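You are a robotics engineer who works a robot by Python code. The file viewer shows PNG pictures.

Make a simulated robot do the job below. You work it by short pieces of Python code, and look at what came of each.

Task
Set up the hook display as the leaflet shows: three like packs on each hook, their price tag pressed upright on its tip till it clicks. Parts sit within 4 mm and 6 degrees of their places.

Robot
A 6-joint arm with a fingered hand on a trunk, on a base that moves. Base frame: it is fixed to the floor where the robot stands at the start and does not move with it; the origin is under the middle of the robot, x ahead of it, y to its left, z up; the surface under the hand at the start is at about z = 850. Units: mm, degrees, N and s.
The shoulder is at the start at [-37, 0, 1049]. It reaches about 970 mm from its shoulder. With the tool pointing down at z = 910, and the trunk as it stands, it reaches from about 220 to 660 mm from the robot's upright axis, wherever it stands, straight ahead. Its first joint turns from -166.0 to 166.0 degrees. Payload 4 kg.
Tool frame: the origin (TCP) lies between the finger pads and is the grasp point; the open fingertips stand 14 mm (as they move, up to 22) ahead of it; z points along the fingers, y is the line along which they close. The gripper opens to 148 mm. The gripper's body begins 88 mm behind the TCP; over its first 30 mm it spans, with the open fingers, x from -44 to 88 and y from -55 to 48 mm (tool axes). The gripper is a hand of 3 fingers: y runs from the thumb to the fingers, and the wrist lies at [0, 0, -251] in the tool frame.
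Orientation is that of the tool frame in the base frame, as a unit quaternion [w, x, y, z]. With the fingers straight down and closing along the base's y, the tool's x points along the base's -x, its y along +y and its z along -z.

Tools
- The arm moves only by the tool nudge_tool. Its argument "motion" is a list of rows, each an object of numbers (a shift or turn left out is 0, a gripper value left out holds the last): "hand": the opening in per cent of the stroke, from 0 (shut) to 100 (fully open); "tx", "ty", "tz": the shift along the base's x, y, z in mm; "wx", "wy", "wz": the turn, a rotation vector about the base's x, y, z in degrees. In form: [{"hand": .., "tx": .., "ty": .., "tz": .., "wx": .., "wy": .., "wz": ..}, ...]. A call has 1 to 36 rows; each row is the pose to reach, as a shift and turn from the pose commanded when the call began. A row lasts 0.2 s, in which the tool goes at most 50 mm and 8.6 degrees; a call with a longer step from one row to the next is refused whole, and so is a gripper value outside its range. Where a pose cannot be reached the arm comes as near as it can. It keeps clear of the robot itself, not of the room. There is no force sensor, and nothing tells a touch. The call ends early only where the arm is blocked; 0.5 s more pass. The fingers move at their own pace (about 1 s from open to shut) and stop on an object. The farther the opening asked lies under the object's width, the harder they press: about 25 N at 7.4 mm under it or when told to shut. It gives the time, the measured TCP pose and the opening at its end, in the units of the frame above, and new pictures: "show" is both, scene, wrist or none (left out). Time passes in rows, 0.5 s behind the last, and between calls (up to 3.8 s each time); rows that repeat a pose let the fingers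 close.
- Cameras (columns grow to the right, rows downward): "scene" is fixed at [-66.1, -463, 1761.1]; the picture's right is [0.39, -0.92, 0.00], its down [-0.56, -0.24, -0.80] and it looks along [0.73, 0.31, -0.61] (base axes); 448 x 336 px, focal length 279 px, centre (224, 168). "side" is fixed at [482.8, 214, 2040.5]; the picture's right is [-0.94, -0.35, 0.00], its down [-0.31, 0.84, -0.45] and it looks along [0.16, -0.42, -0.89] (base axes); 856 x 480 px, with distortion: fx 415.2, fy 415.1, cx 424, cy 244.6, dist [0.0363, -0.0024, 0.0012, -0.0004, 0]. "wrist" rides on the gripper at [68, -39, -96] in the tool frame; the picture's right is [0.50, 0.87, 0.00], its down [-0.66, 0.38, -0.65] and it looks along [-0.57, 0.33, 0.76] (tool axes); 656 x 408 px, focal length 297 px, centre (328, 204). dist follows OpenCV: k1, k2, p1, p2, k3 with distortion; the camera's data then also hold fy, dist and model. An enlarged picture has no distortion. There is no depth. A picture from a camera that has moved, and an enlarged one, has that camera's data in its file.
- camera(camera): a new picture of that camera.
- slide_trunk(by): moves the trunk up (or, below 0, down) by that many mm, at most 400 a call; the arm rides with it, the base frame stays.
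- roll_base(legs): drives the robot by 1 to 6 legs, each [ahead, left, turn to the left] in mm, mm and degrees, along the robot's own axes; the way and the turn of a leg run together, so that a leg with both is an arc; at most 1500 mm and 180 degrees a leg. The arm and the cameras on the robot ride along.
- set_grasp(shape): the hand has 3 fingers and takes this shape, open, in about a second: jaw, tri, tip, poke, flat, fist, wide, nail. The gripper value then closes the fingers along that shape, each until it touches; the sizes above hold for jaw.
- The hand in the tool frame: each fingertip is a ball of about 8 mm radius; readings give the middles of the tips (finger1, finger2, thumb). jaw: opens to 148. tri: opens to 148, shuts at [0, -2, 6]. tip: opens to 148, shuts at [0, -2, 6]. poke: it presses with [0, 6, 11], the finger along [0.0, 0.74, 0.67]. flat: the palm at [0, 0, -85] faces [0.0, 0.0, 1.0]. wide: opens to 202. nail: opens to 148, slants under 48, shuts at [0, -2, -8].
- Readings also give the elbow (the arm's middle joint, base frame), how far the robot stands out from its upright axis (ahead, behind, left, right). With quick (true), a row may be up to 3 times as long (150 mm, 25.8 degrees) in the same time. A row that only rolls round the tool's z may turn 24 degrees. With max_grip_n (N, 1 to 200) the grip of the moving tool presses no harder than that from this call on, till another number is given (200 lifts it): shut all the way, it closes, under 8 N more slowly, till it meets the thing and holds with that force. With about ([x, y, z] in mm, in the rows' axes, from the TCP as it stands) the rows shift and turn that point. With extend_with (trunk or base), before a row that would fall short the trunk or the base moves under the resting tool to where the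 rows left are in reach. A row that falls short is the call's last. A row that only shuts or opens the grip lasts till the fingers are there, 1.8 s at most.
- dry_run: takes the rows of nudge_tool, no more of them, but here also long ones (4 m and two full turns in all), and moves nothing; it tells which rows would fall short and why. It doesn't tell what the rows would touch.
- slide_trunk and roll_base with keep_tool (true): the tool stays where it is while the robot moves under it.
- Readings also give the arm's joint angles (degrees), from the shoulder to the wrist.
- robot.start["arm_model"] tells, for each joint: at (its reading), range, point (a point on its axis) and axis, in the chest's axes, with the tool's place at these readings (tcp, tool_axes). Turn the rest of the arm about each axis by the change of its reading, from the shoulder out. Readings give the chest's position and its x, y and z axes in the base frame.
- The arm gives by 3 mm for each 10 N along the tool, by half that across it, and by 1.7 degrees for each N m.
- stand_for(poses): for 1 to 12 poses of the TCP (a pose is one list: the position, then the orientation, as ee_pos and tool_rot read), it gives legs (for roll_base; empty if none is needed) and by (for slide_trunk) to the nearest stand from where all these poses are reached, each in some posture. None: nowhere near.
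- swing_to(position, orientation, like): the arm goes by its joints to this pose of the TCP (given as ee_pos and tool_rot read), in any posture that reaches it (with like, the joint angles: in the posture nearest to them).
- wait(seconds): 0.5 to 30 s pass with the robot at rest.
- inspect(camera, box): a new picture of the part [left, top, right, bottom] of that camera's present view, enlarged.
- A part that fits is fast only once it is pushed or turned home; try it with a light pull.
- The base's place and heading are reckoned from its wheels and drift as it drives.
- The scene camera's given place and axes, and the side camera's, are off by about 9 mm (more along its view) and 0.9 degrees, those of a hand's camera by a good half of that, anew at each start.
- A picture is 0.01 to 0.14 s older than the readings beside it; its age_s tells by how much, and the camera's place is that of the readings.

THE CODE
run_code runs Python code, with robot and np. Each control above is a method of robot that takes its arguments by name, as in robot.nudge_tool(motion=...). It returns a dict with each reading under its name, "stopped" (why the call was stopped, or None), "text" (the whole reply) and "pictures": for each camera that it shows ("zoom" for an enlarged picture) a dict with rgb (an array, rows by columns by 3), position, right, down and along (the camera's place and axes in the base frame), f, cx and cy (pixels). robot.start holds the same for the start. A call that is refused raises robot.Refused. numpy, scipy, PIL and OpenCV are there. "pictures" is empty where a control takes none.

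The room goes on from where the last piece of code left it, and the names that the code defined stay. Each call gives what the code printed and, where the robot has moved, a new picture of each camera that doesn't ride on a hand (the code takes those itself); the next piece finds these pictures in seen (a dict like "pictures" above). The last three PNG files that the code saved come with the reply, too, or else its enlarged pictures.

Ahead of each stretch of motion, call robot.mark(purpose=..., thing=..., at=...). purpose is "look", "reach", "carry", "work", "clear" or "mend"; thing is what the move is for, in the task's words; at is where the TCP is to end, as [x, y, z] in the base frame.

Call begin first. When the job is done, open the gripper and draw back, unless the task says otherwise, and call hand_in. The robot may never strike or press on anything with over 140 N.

Request:
begin()

```text
The code runs in /workdir/runs/start0.
clock: 0.0
ee_pos: [328.3, -107.2, 1244.1]
tool_rot: [0.0, 0.0, 1.0, -0.001]
finger_gap: 147.9
shape: jaw
fingertips: [[70.6, 40.8, 6.3], [-70.8, 41.0, 6.4], [0.2, -81.9, 6.1]]
joint angles: [21.1, -9.3, 0.0, 83.9, 3.7, 95.7, -110.4]
elbow: [8.9, 10.1, 1422.6]
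trunk travel left (down, up): [-200.0, 117.0]
robot x, y, heading: [1.9, 2.8, -0.1]
stands out: [411.0, 309.0, 362.0, 260.0]
chest position: [-66.0, -0.6, 1054.2]
chest axes: [[0.9839, 0.0, -0.1789], [0.0, 1.0, 0.0], [0.1789, 0.0, 0.9839]]
at 0 s; pictures: scene, side
```

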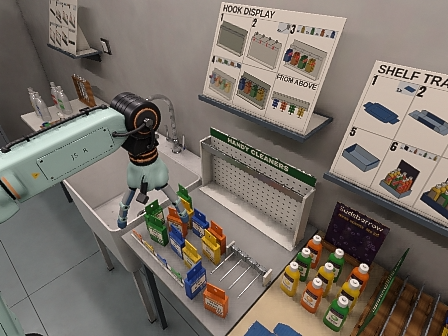

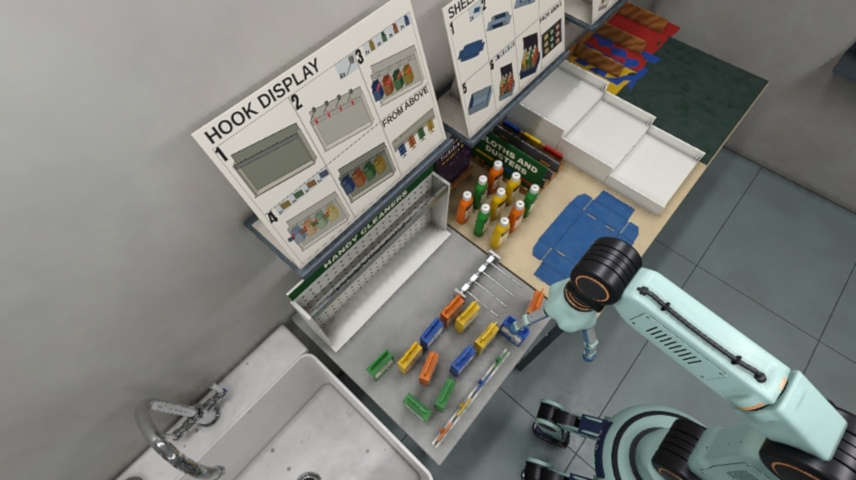

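```python
import json, os
from PIL import Image
print(robot.start.keys())
print(robot.start['arm_model'])
print(robot.start['text'])
def sv(p,name):
    Image.fromarray(p['rgb']).save(name)
r=robot.inspect(camera='scene',box=[195,0,355,140]); z=r['pictures']['zoom']; print(z['rgb'].shape, {k:v for k,v in z.items() if k!='rgb'}); sv(z,'a.png')
r=robot.inspect(camera='side',box=[190,0,450,270]); z=r['pictures']['zoom']; sv(z,'b.png');print(z['rgb'].shape)
r=robot.inspect(camera='side',box=[340,240,560,460]); z=r['pictures']['zoom']; sv(z,'c.png')
print(r['text'])
```

```text
dict_keys(['stopped', 'text', 'clock', 'ee_pos', 'tool_rot', 'finger_gap', 'shape', 'fingertips', 'joint angles', 'elbow', 'trunk travel left (down, up)', 'robot x, y, heading', 'stands out', 'chest position', 'chest axes', 'pictures', 'arm_model'])
{'at': [21.08, -9.34, 0.0, 83.94, 3.71, 95.75, -110.4], 'range': [[-164.0, 164.0], [-84.0, 118.0], [0.0, 0.0], [2.0, 147.0], [-164.0, 164.0], [-115.0, 115.0], [-172.0, 172.0]], 'point': [[30.0, 0.0, -167.5], [30.0, 0.0, 0.0], [13.0, 6.6, 110.8], [8.3, 8.4, 375.6], [98.4, -26.4, 441.6], [309.8, -107.9, 504.0], [322.3, -107.9, 435.2]], 'axis': [[0.0, 0.0, -1.0], [0.3597, 0.9331, 0.0], [0.0, 0.0, 0.0], [0.3597, 0.9331, 0.0], [0.8996, -0.3468, 0.2655], [0.3429, 0.9373, 0.0623], [0.179, -0.0001, -0.9838]], 'slides': [False, False, False, False, False, False, False], 'tcp': [354.7, -107.9, 257.4], 'tool_axes': [[-0.9838, -0.0001, -0.179], [-0.0001, 1.0, -0.0001], [0.179, -0.0001, -0.9838]]}
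clock: 0.0
ee_pos: [328.3, -107.2, 1244.1]
tool_rot: [0.0, 0.0, 1.0, -0.001]
finger_gap: 147.9
shape: jaw
fingertips: [[70.6, 40.8, 6.3], [-70.8, 41.0, 6.4], [0.2, -81.9, 6.1]]
joint angles: [21.1, -9.3, 0.0, 83.9, 3.7, 95.7, -110.4]
elbow: [8.9, 10.1, 1422.6]
trunk travel left (down, up): [-200.0, 117.0]
robot x, y, heading: [1.9, 2.8, -0.1]
stands out: [411.0, 309.0, 362.0, 260.0]
chest position: [-66.0, -0.6, 1054.2]
chest axes: [[0.9839, 0.0, -0.1789], [0.0, 1.0, 0.0], [0.1789, 0.0, 0.9839]]
(336, 448, 3) {'position': array([ -66.1, -463. , 1761.1]), 'right': array([ 0.3882, -0.9216,  0.    ]), 'down': array([-0.5587, -0.2354, -0.7953]), 'along': array([ 0.7329,  0.3087, -0.6062]), 'f': 669.3, 'cx': 101.6, 'cy': 403.2, 'age_s': 0.024}
(479, 856, 3)
2.20 times; it has an f, cx and cy of its own
at 0 s; pictures: a.png, b.png, c.png
```

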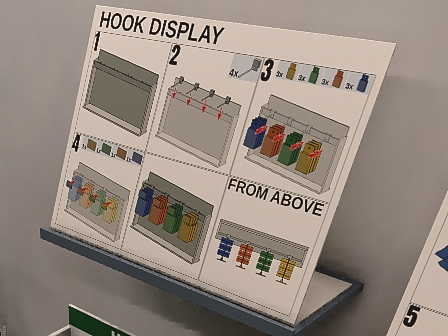

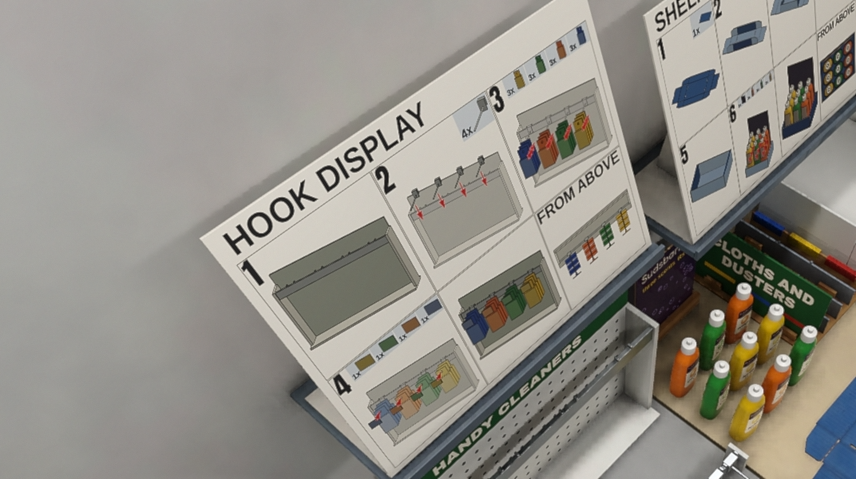

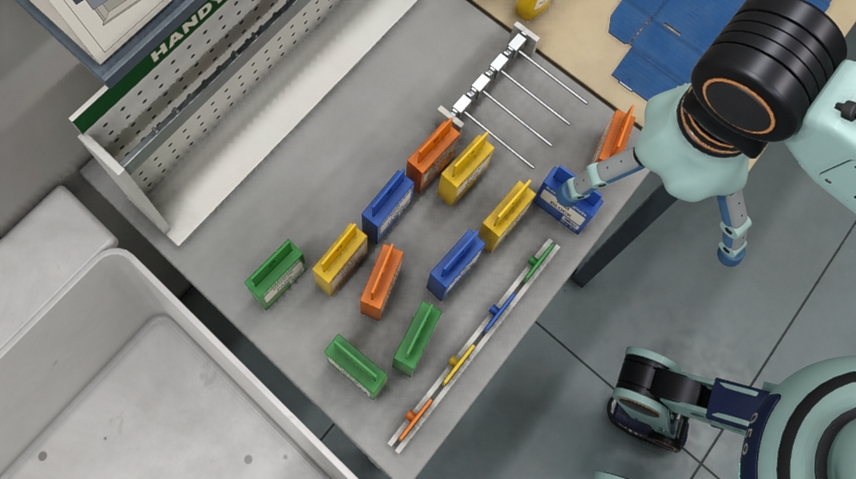

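```python
def zoom(cam,box,name=None,up=1):
    r=robot.inspect(camera=cam,box=list(map(int,box))); z=r['pictures']['zoom']
    if name:
        im=Image.fromarray(z['rgb'])
        if up!=1: im=im.resize((int(im.width*up),int(im.height*up)),Image.LANCZOS)
        im.save(name)
    return z
z=zoom('side',[285,50,385,140],'a.png',1.3)
z=zoom('side',[345,5,445,105],'b.png',1.3)
z=zoom('side',[360,95,450,170],'c.png',1.3)
```

```text
at 0 s; pictures: a.png, b.png, c.png
```

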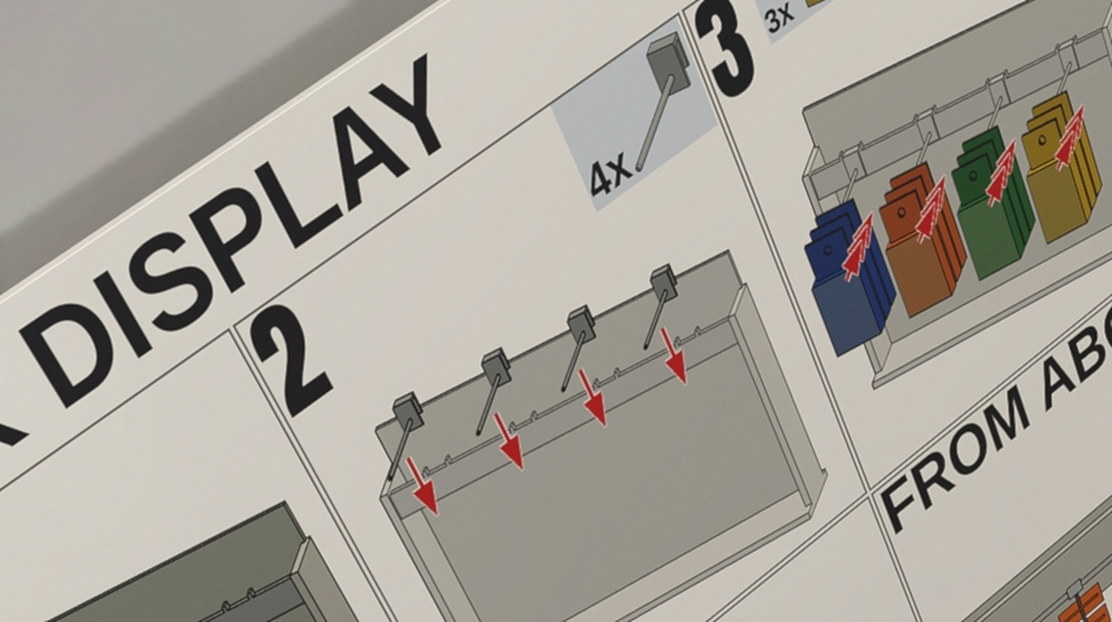

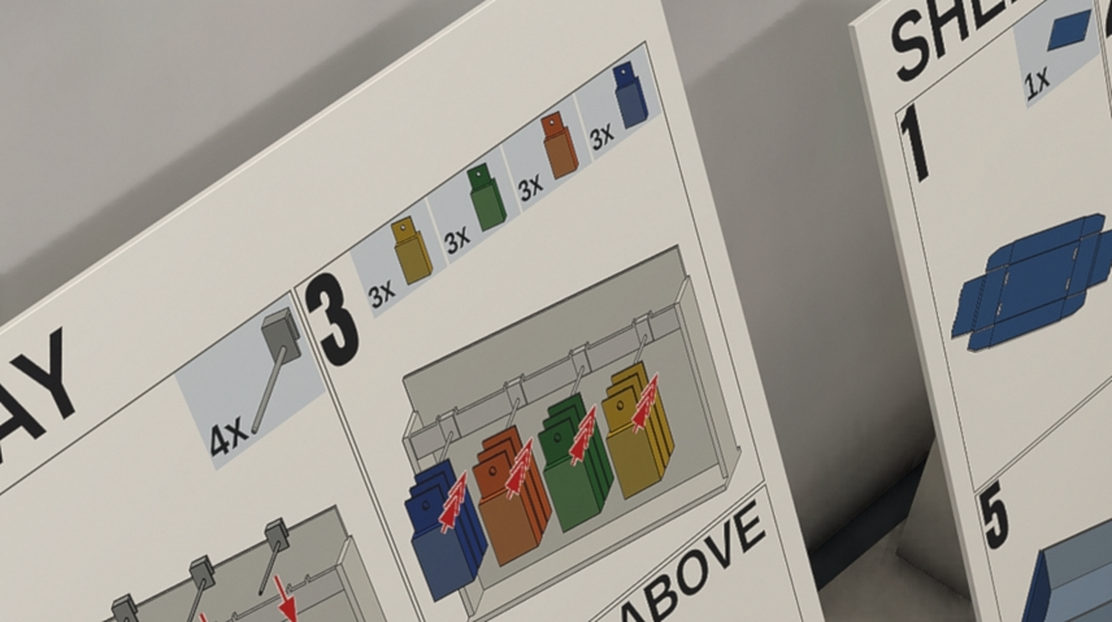

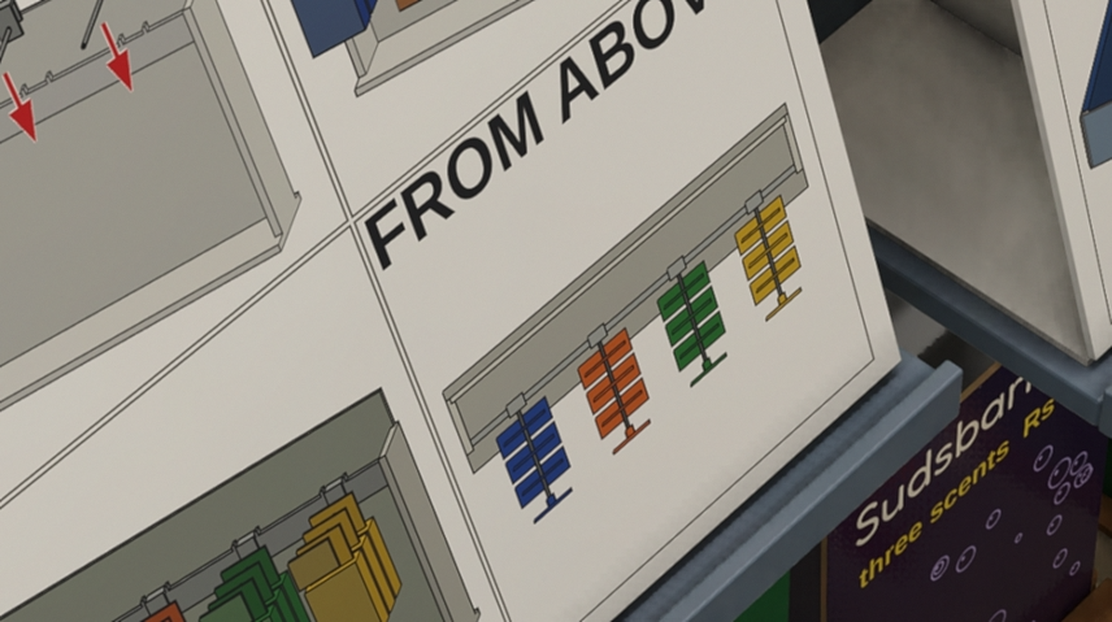

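```python
z=zoom('scene',[240,5,312,60],'a.png',2.5)
z=zoom('scene',[275,15,347,70],'b.png',2.5)
z=zoom('scene',[262,70,334,125],'c.png',2.5)
```

```text
at 0 s; pictures: a.png, b.png, c.png
```

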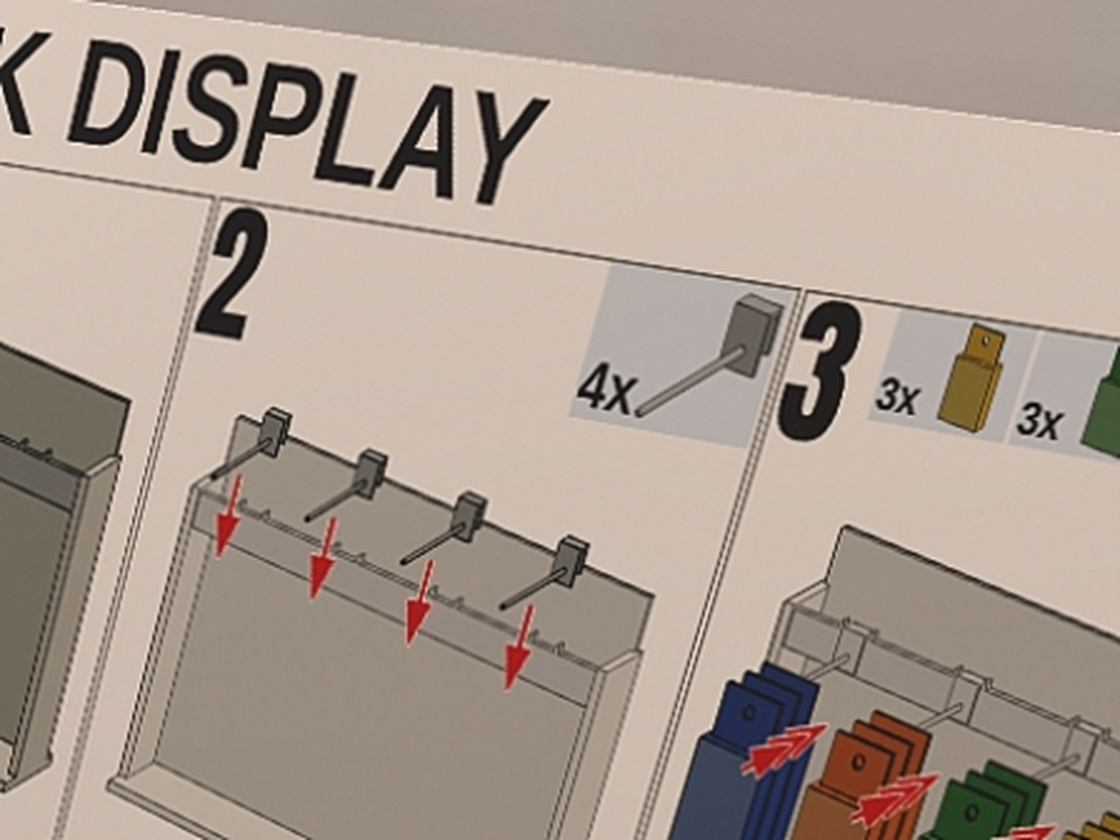

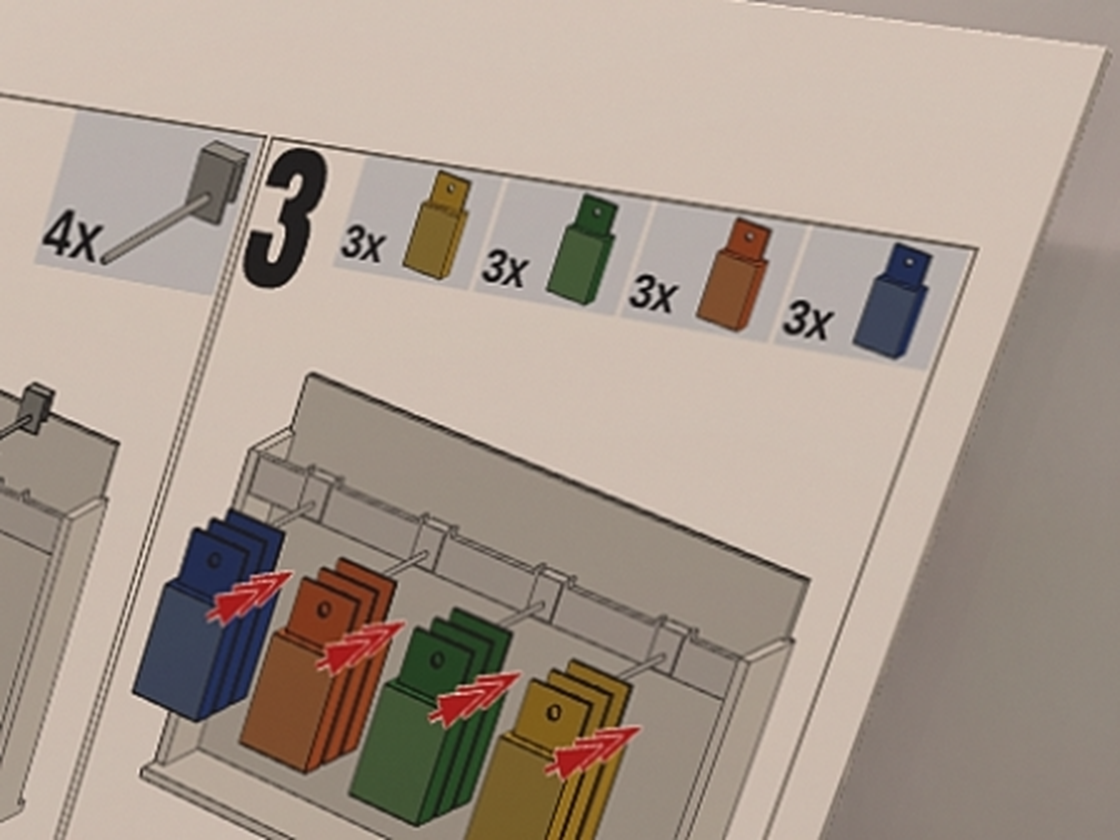

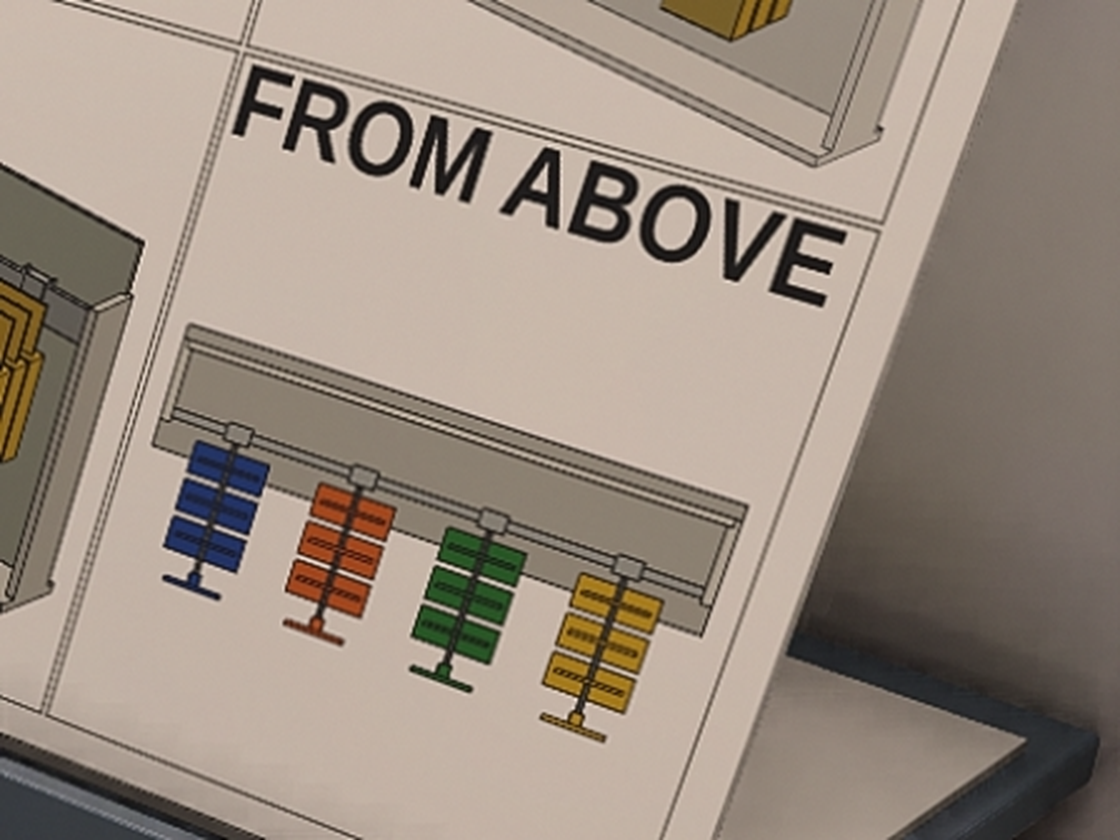

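```python
z=zoom('scene',[204,50,276,105],'a.png',2.5)
z=zoom('scene',[120,180,280,320],'b.png',2.5)
z=zoom('scene',[190,120,330,260],'c.png',2.5)
```

```text
at 0 s; pictures: a.png, b.png, c.png
```

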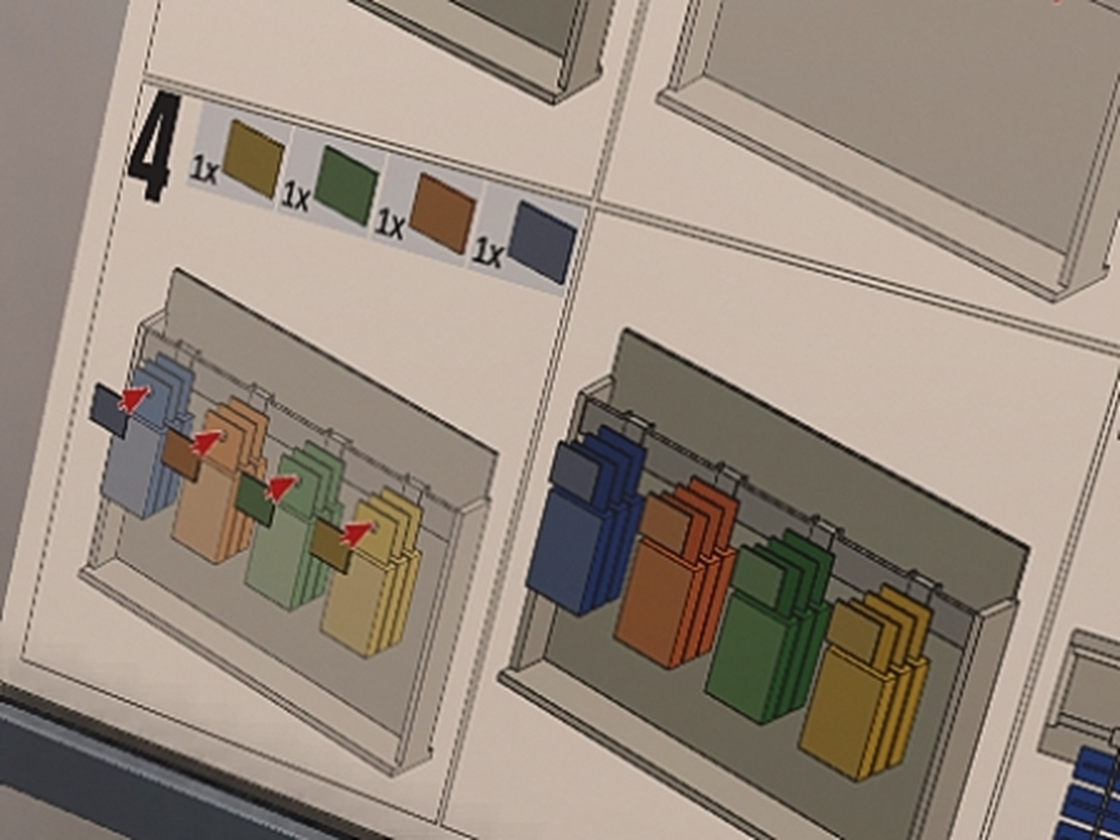

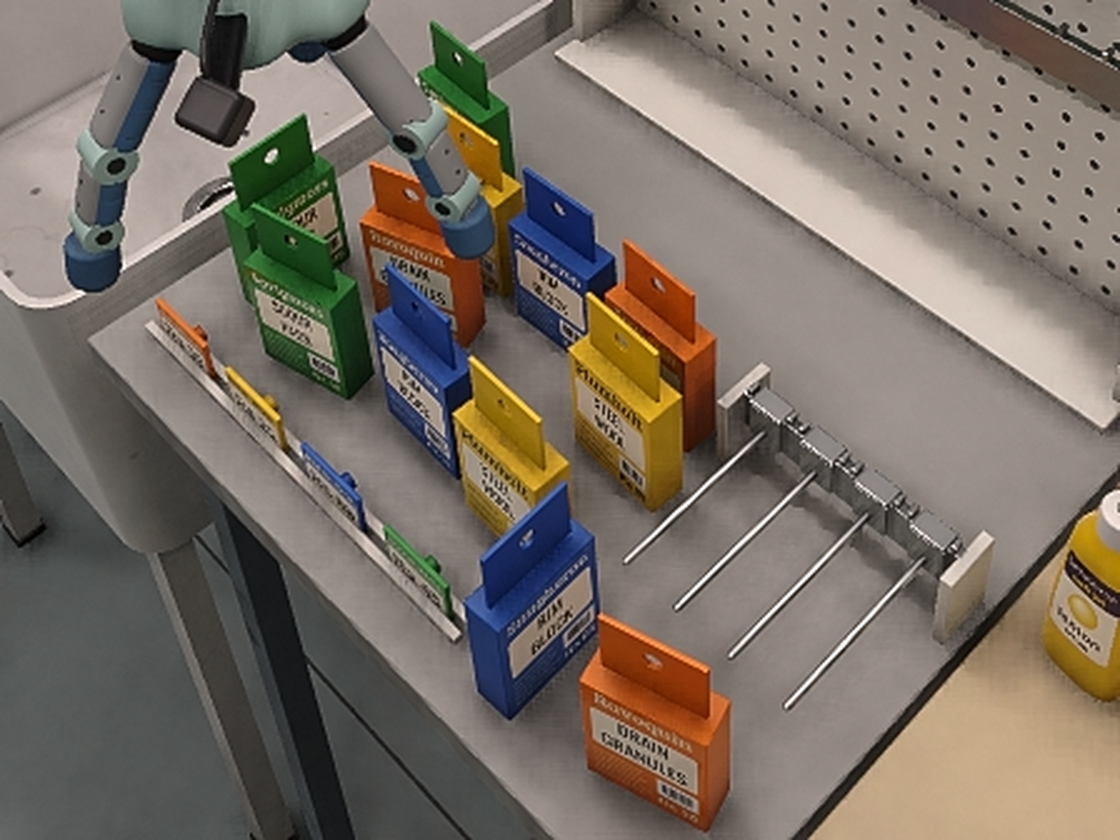

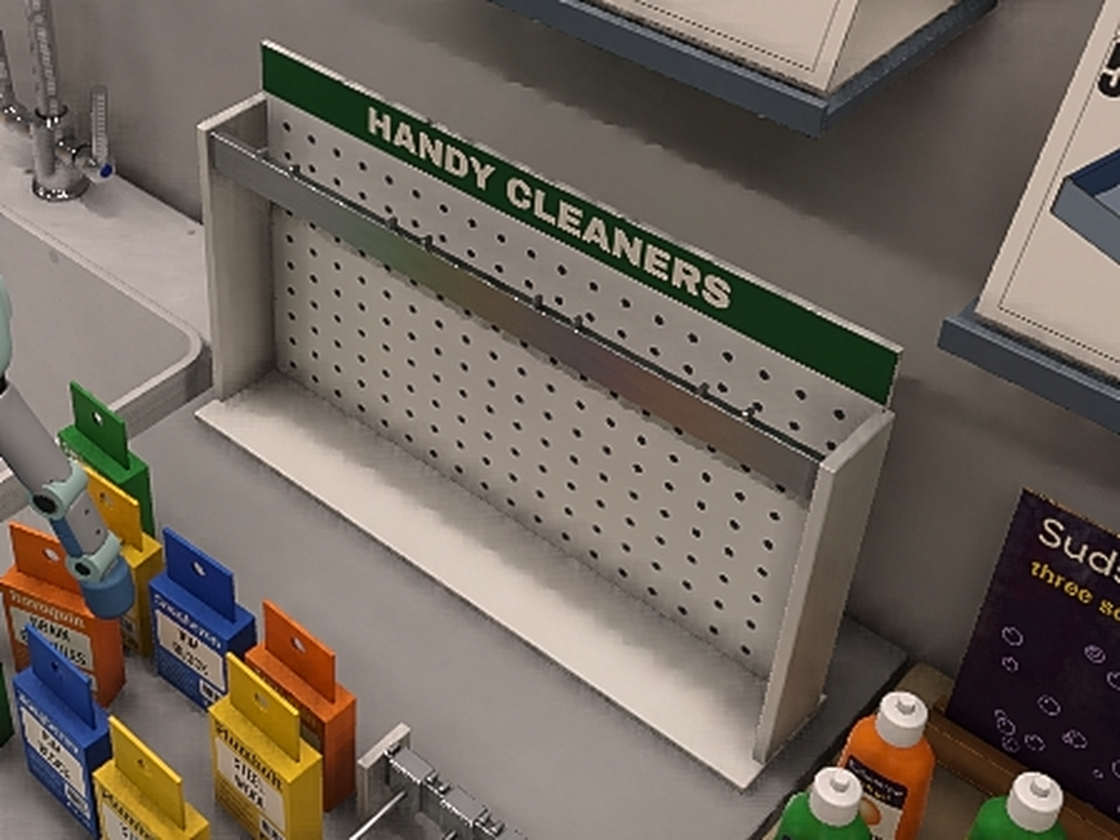

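```python
z=zoom('side',[445,245,545,325],'a.png',1.5)
z=zoom('scene',[205,235,280,295],'b.png',2.8)
z=zoom('side',[420,340,540,455],'c.png',1.5)
for c in ['scene','side']:
    print({k:v for k,v in robot.start['pictures'][c].items() if k!='rgb'})
```

```text
{'position': array([ -66.1, -463. , 1761.1]), 'right': array([ 0.3882, -0.9216,  0.    ]), 'down': array([-0.5587, -0.2354, -0.7953]), 'along': array([ 0.7329,  0.3087, -0.6062]), 'f': 278.9, 'cx': 224.0, 'cy': 168.0, 'age_s': 0.024}
{'position': array([ 482.8,  214. , 2040.5]), 'right': array([-0.9357, -0.3527,  0.    ]), 'down': array([-0.3148,  0.8352, -0.4509]), 'along': array([ 0.159 , -0.4219, -0.8926]), 'f': 415.2, 'cx': 424.0, 'cy': 244.6, 'fy': 415.1, 'dist': array([ 0.0363, -0.0024,  0.0012, -0.0004,  0.    ]), 'model': 'radial', 'age_s': 0.049}
at 0 s; pictures: a.png, b.png, c.png
```

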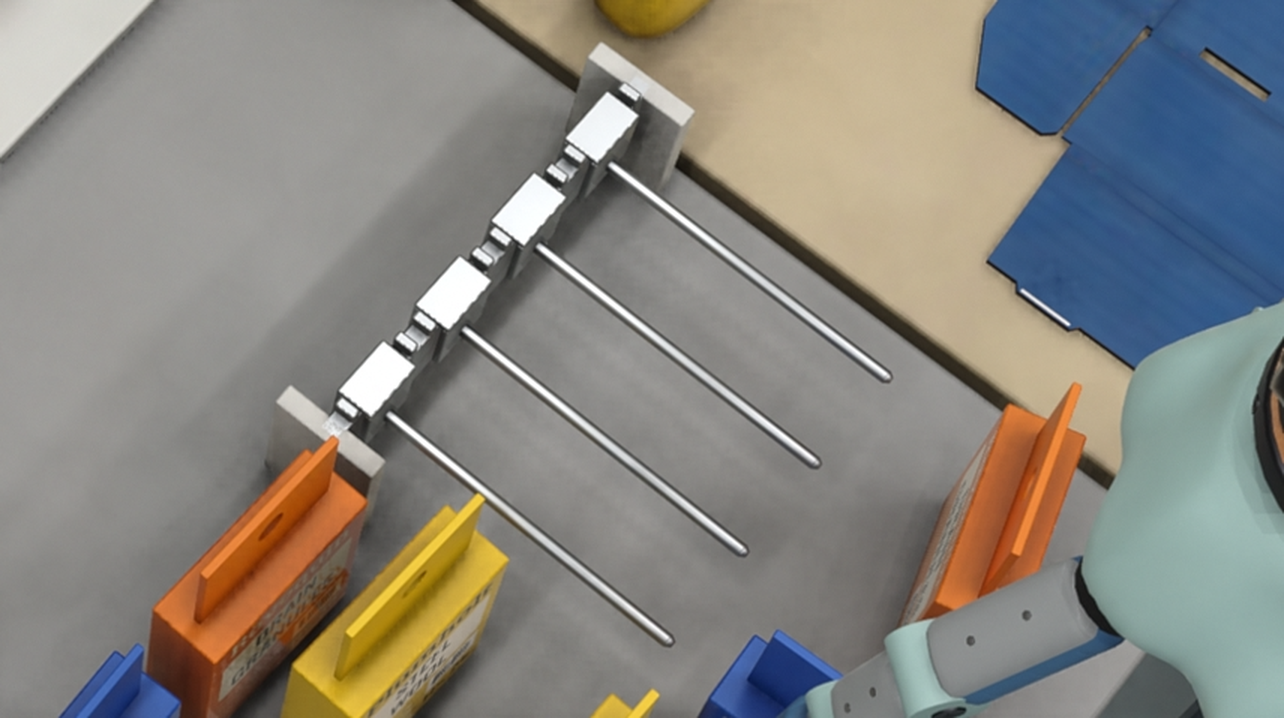

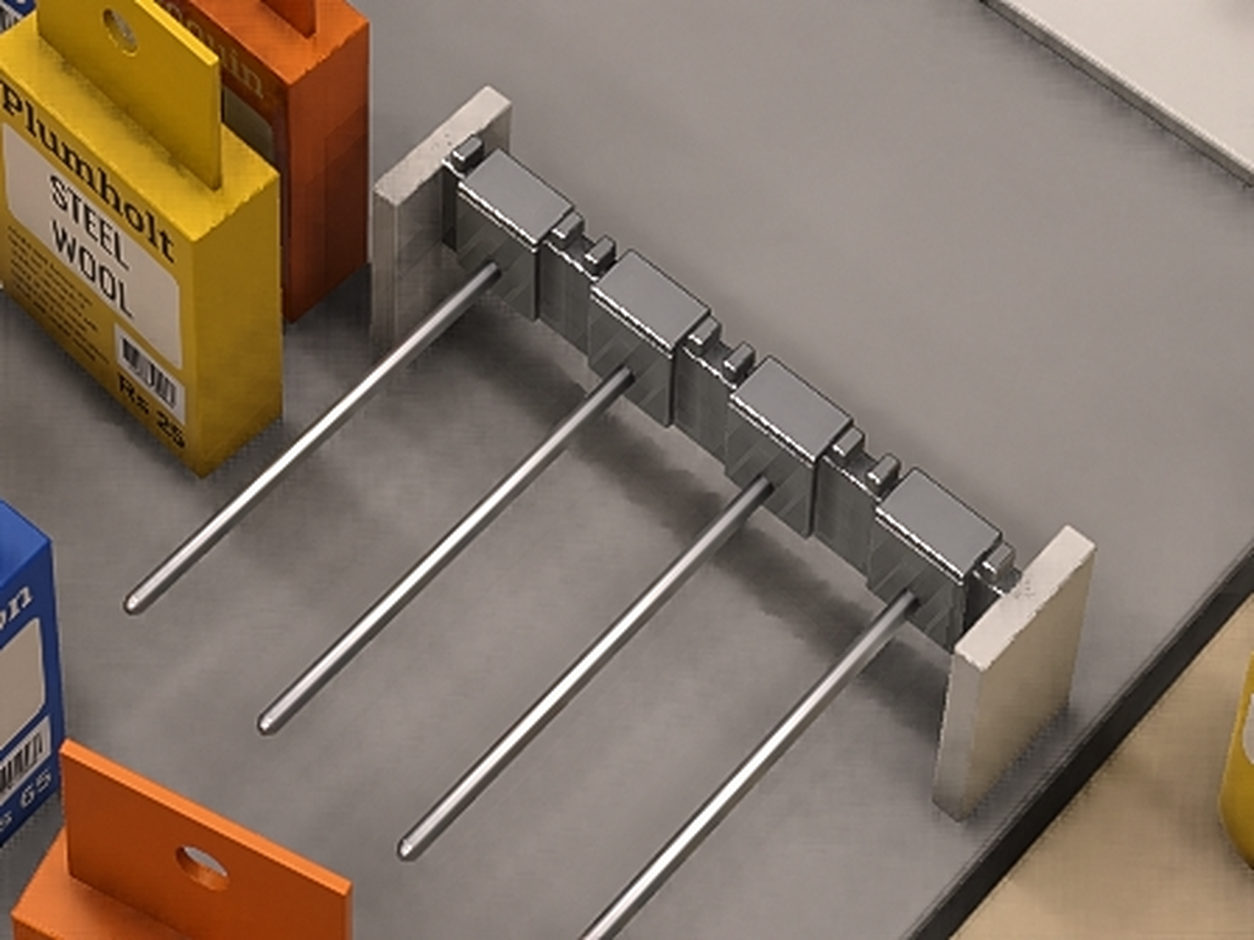

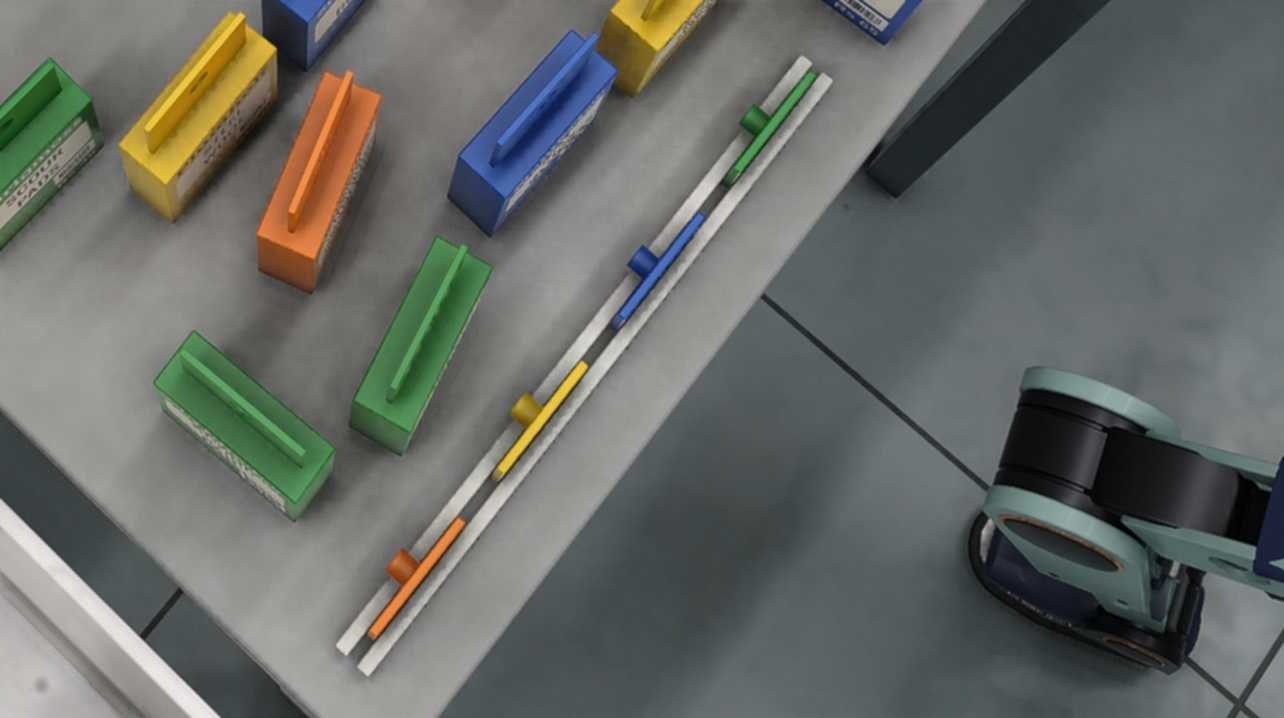

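```python
r=robot.camera(camera='wrist'); w=r['pictures']['wrist']; print({k:v for k,v in w.items() if k!='rgb'})
Image.fromarray(w['rgb']).resize((1312,816),Image.LANCZOS).save('a.png')
w0=w
from scipy.spatial.transform import Rotation as Rot
def ray(c,u,v,up=1):
    u=(u+0.5)/up-0.5 if False else u/up; v=v/up
    x=(u-c['cx'])/c['f']; y=(v-c['cy'])/c.get('fy',c['f'])
    if 'dist' in c and c['dist'] is not None:
        import cv2
        p=cv2.undistortPoints(np.array([[[x,y]]],float),np.eye(3),np.array(c['dist']))[0,0]; x,y=p
    d=np.array(c['along'])+x*np.array(c['right'])+y*np.array(c['down'])
    return np.array(c['position'],float),d/np.linalg.norm(d)
def onz(c,u,v,z,up=1):
    o,d=ray(c,u,v,up); return o+d*(z-o[2])/d[2]
def tri(rays):
    A=np.zeros((3,3));b=np.zeros(3)
    for o,d in rays:
        M=np.eye(3)-np.outer(d,d);A+=M;b+=M@o
    p=np.linalg.solve(A,b)
    return p,[round(float(np.linalg.norm((np.eye(3)-np.outer(d,d))@(p-o))),1) for o,d in rays]
np.set_printoptions(precision=1,suppress=True)
S=robot.start['pictures']['side'];C=robot.start['pictures']['scene']
for n,(u,v) in dict(tablecorner=(440,465),base_l=(335,351),base_r=(451,235),tagl=(435,446),tagr=(508,351)).items():
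    print(n,onz(S,u,v,850))
```

```text
{'position': array([ 260.5, -145.9, 1339.6]), 'right': array([-0.5007,  0.8656, -0.0014]), 'down': array([0.6542, 0.3795, 0.6541]), 'along': array([ 0.5667,  0.3266, -0.7564]), 'f': 297.3, 'cx': 328.0, 'cy': 204.0, 'age_s': 0.023}
tablecorner [438.6 217.1 850. ]
base_l [811.6  56.  850. ]
base_r [ 625.1 -412.4  850. ]
tagl [464.7 181.8 850. ]
tagr [ 353.  -116.7  850. ]
at 0 s; pictures: a.png
```

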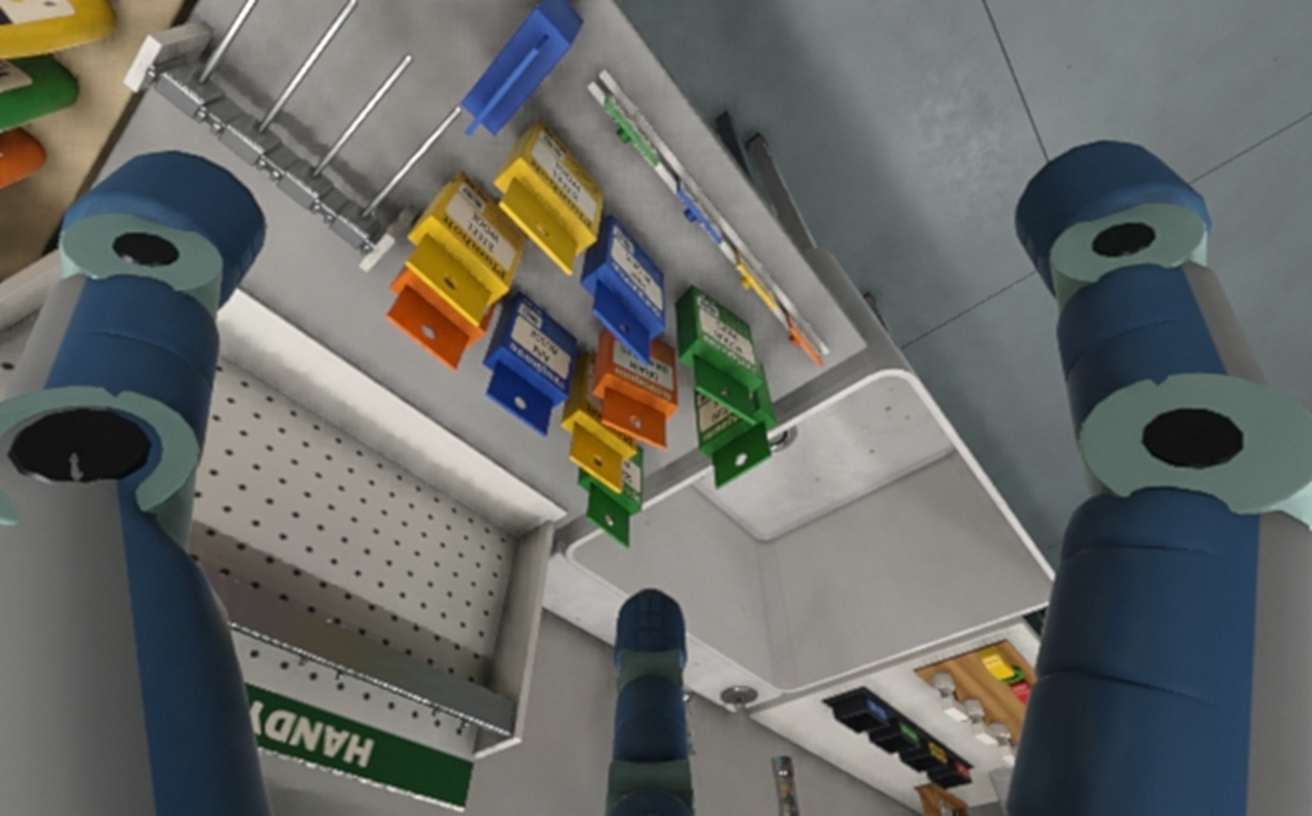

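```python
P={}
def zz(key,cam,box,name=None,up=None):
    r=robot.inspect(camera=cam,box=[float(b) for b in box]); z=dict(r['pictures']['zoom'])
    if up is None: up={'scene':3,'side':1.5,'wrist':2}[cam]
    z['up']=up; z['cam']=cam; z['ee']=getpose() 
    P[key]=z
    if name:
        im=Image.fromarray(z['rgb']); im=im.resize((int(round(im.width*up)),int(round(im.height*up))),Image.LANCZOS); im.save(name)
    return z
state={'r':robot.start}
def getpose():
    r=state['r']; q=r['tool_rot']
    return np.array(r['ee_pos'],float), Rot.from_quat([q[1],q[2],q[3],q[0]]).as_matrix()
zz('sc_barL','scene',[196,128,271,184],'a.png')
zz('sc_barR','scene',[250,155,325,211],'b.png')
zz('sd_barL','side',[270,255,413,335],'c.png')
```

```text
at 0 s; pictures: a.png, b.png, c.png
```

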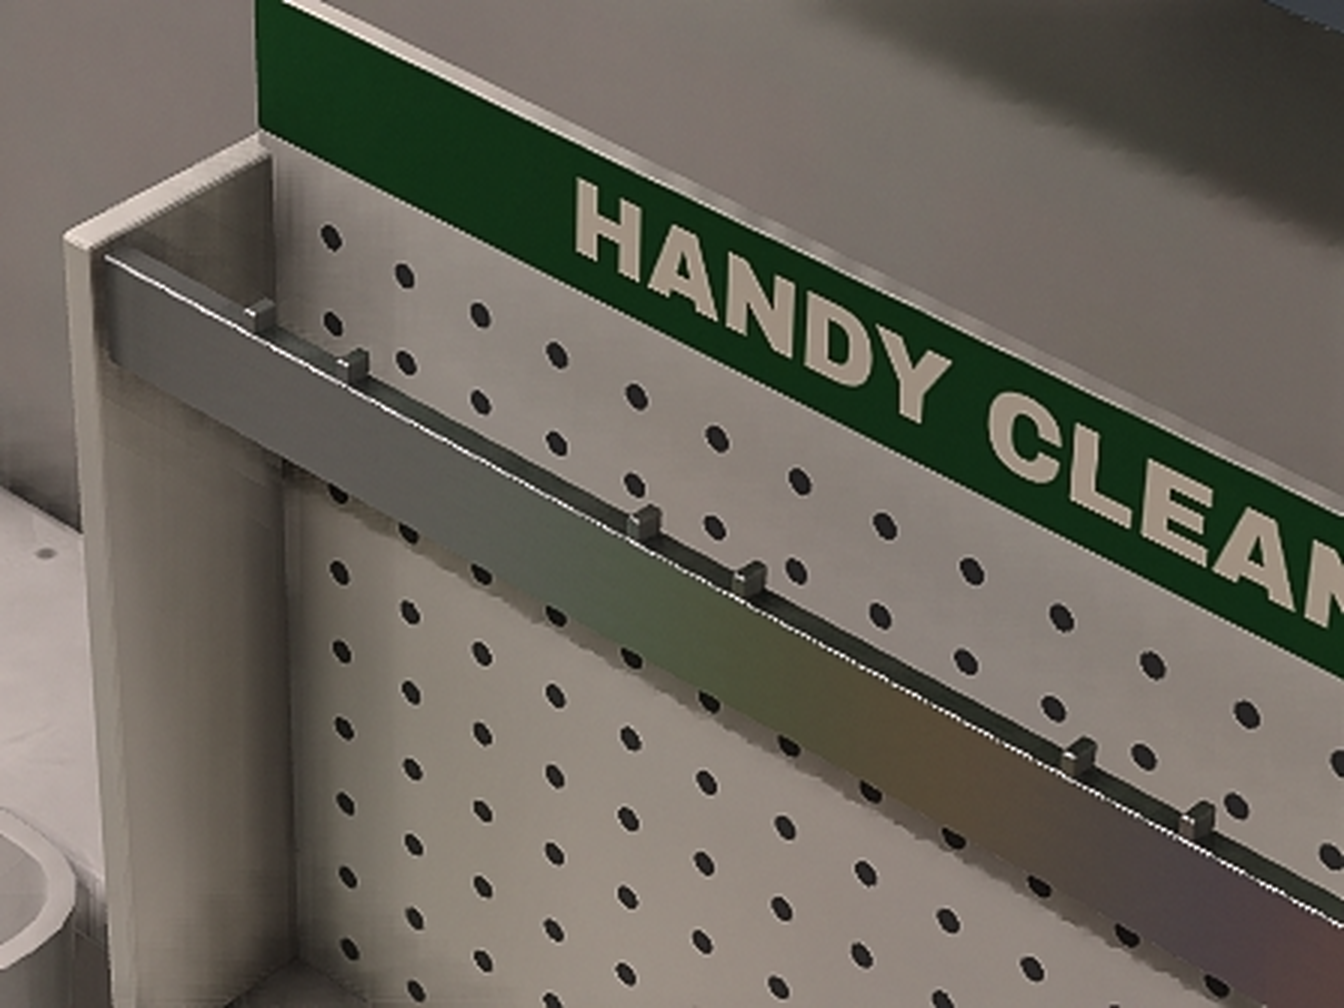

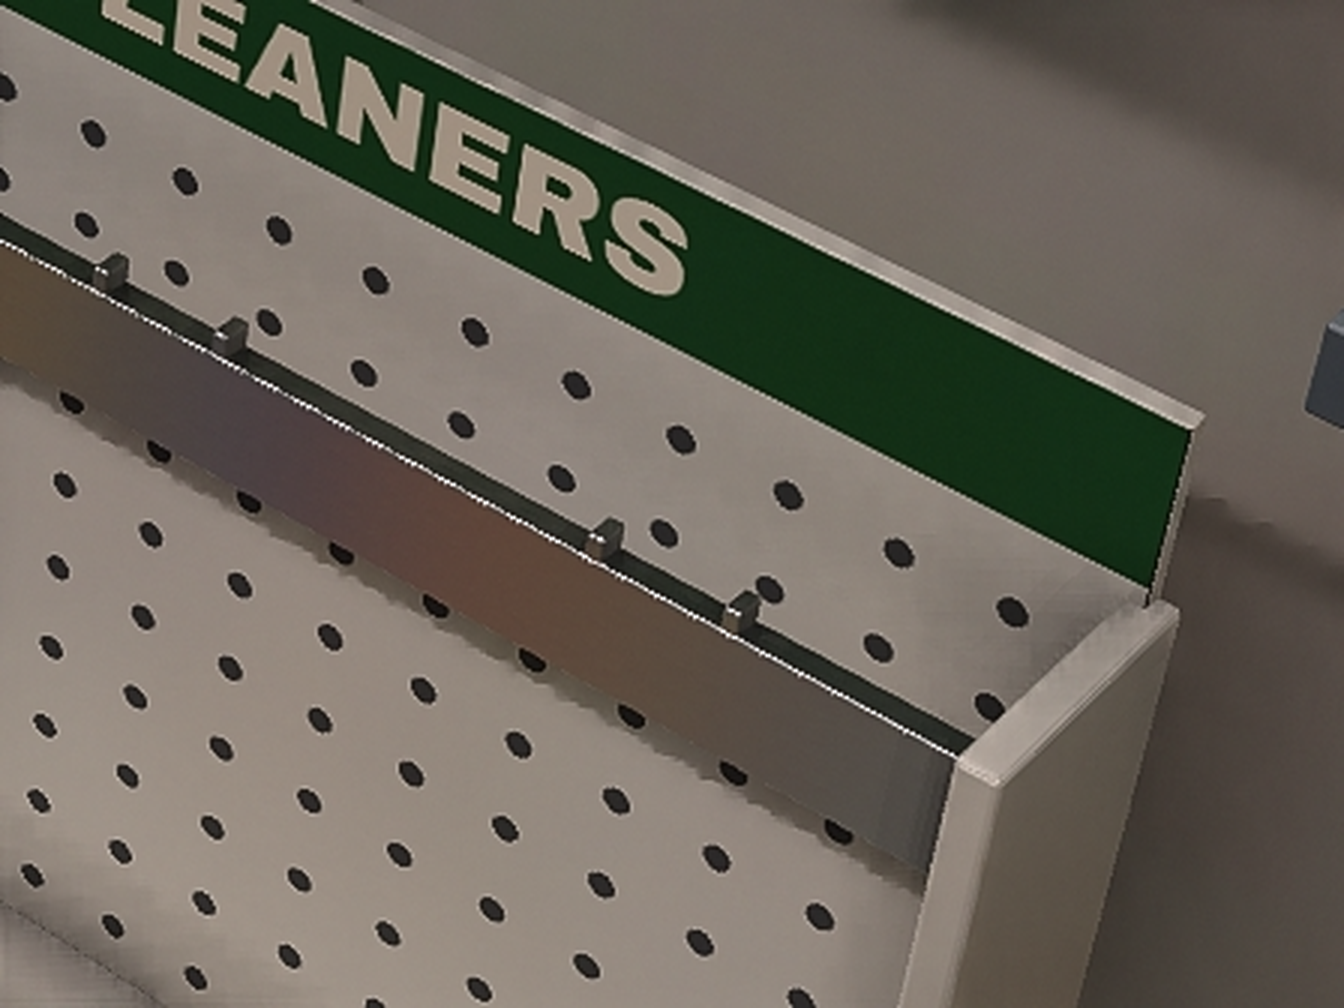

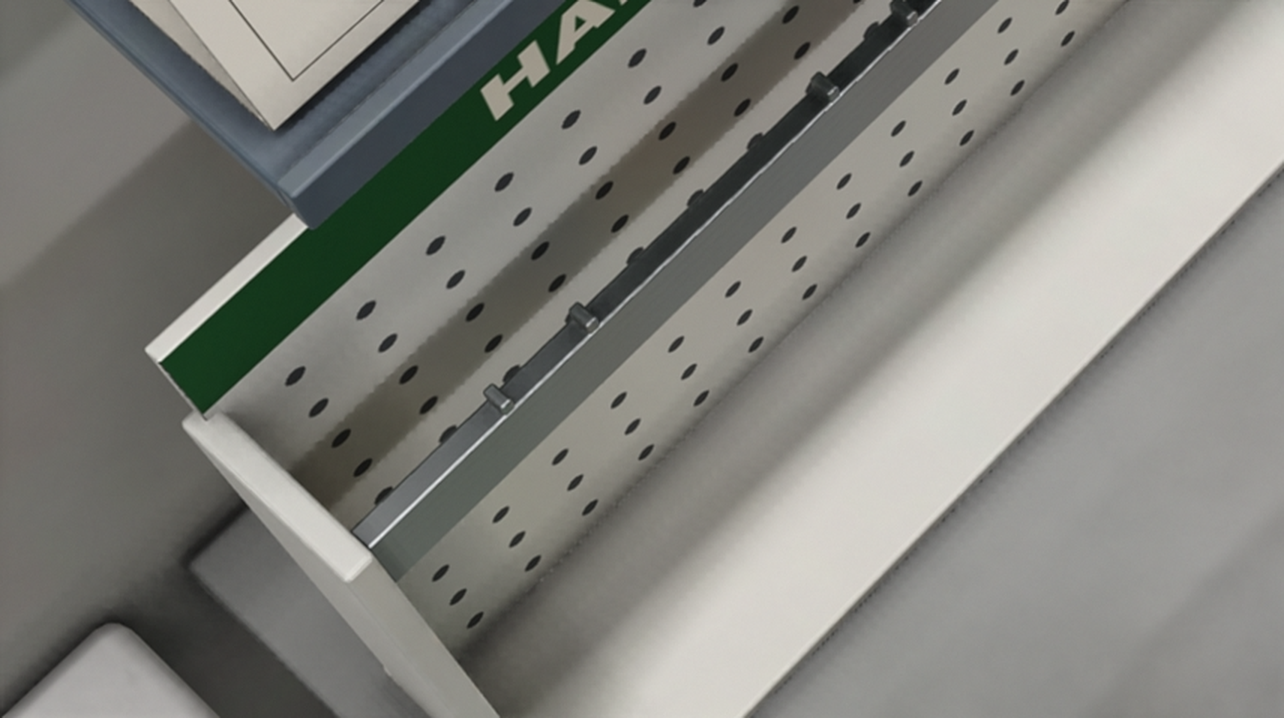

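```python
zz('sd_barR','side',[340,165,483,245],'a.png')
zz('w0_bar','wrist',[110,290,290,402],'b.png')
zz('w0_hook','wrist',[55,0,270,134],'c.png')
```

```text
at 0 s; pictures: a.png, b.png, c.png
```

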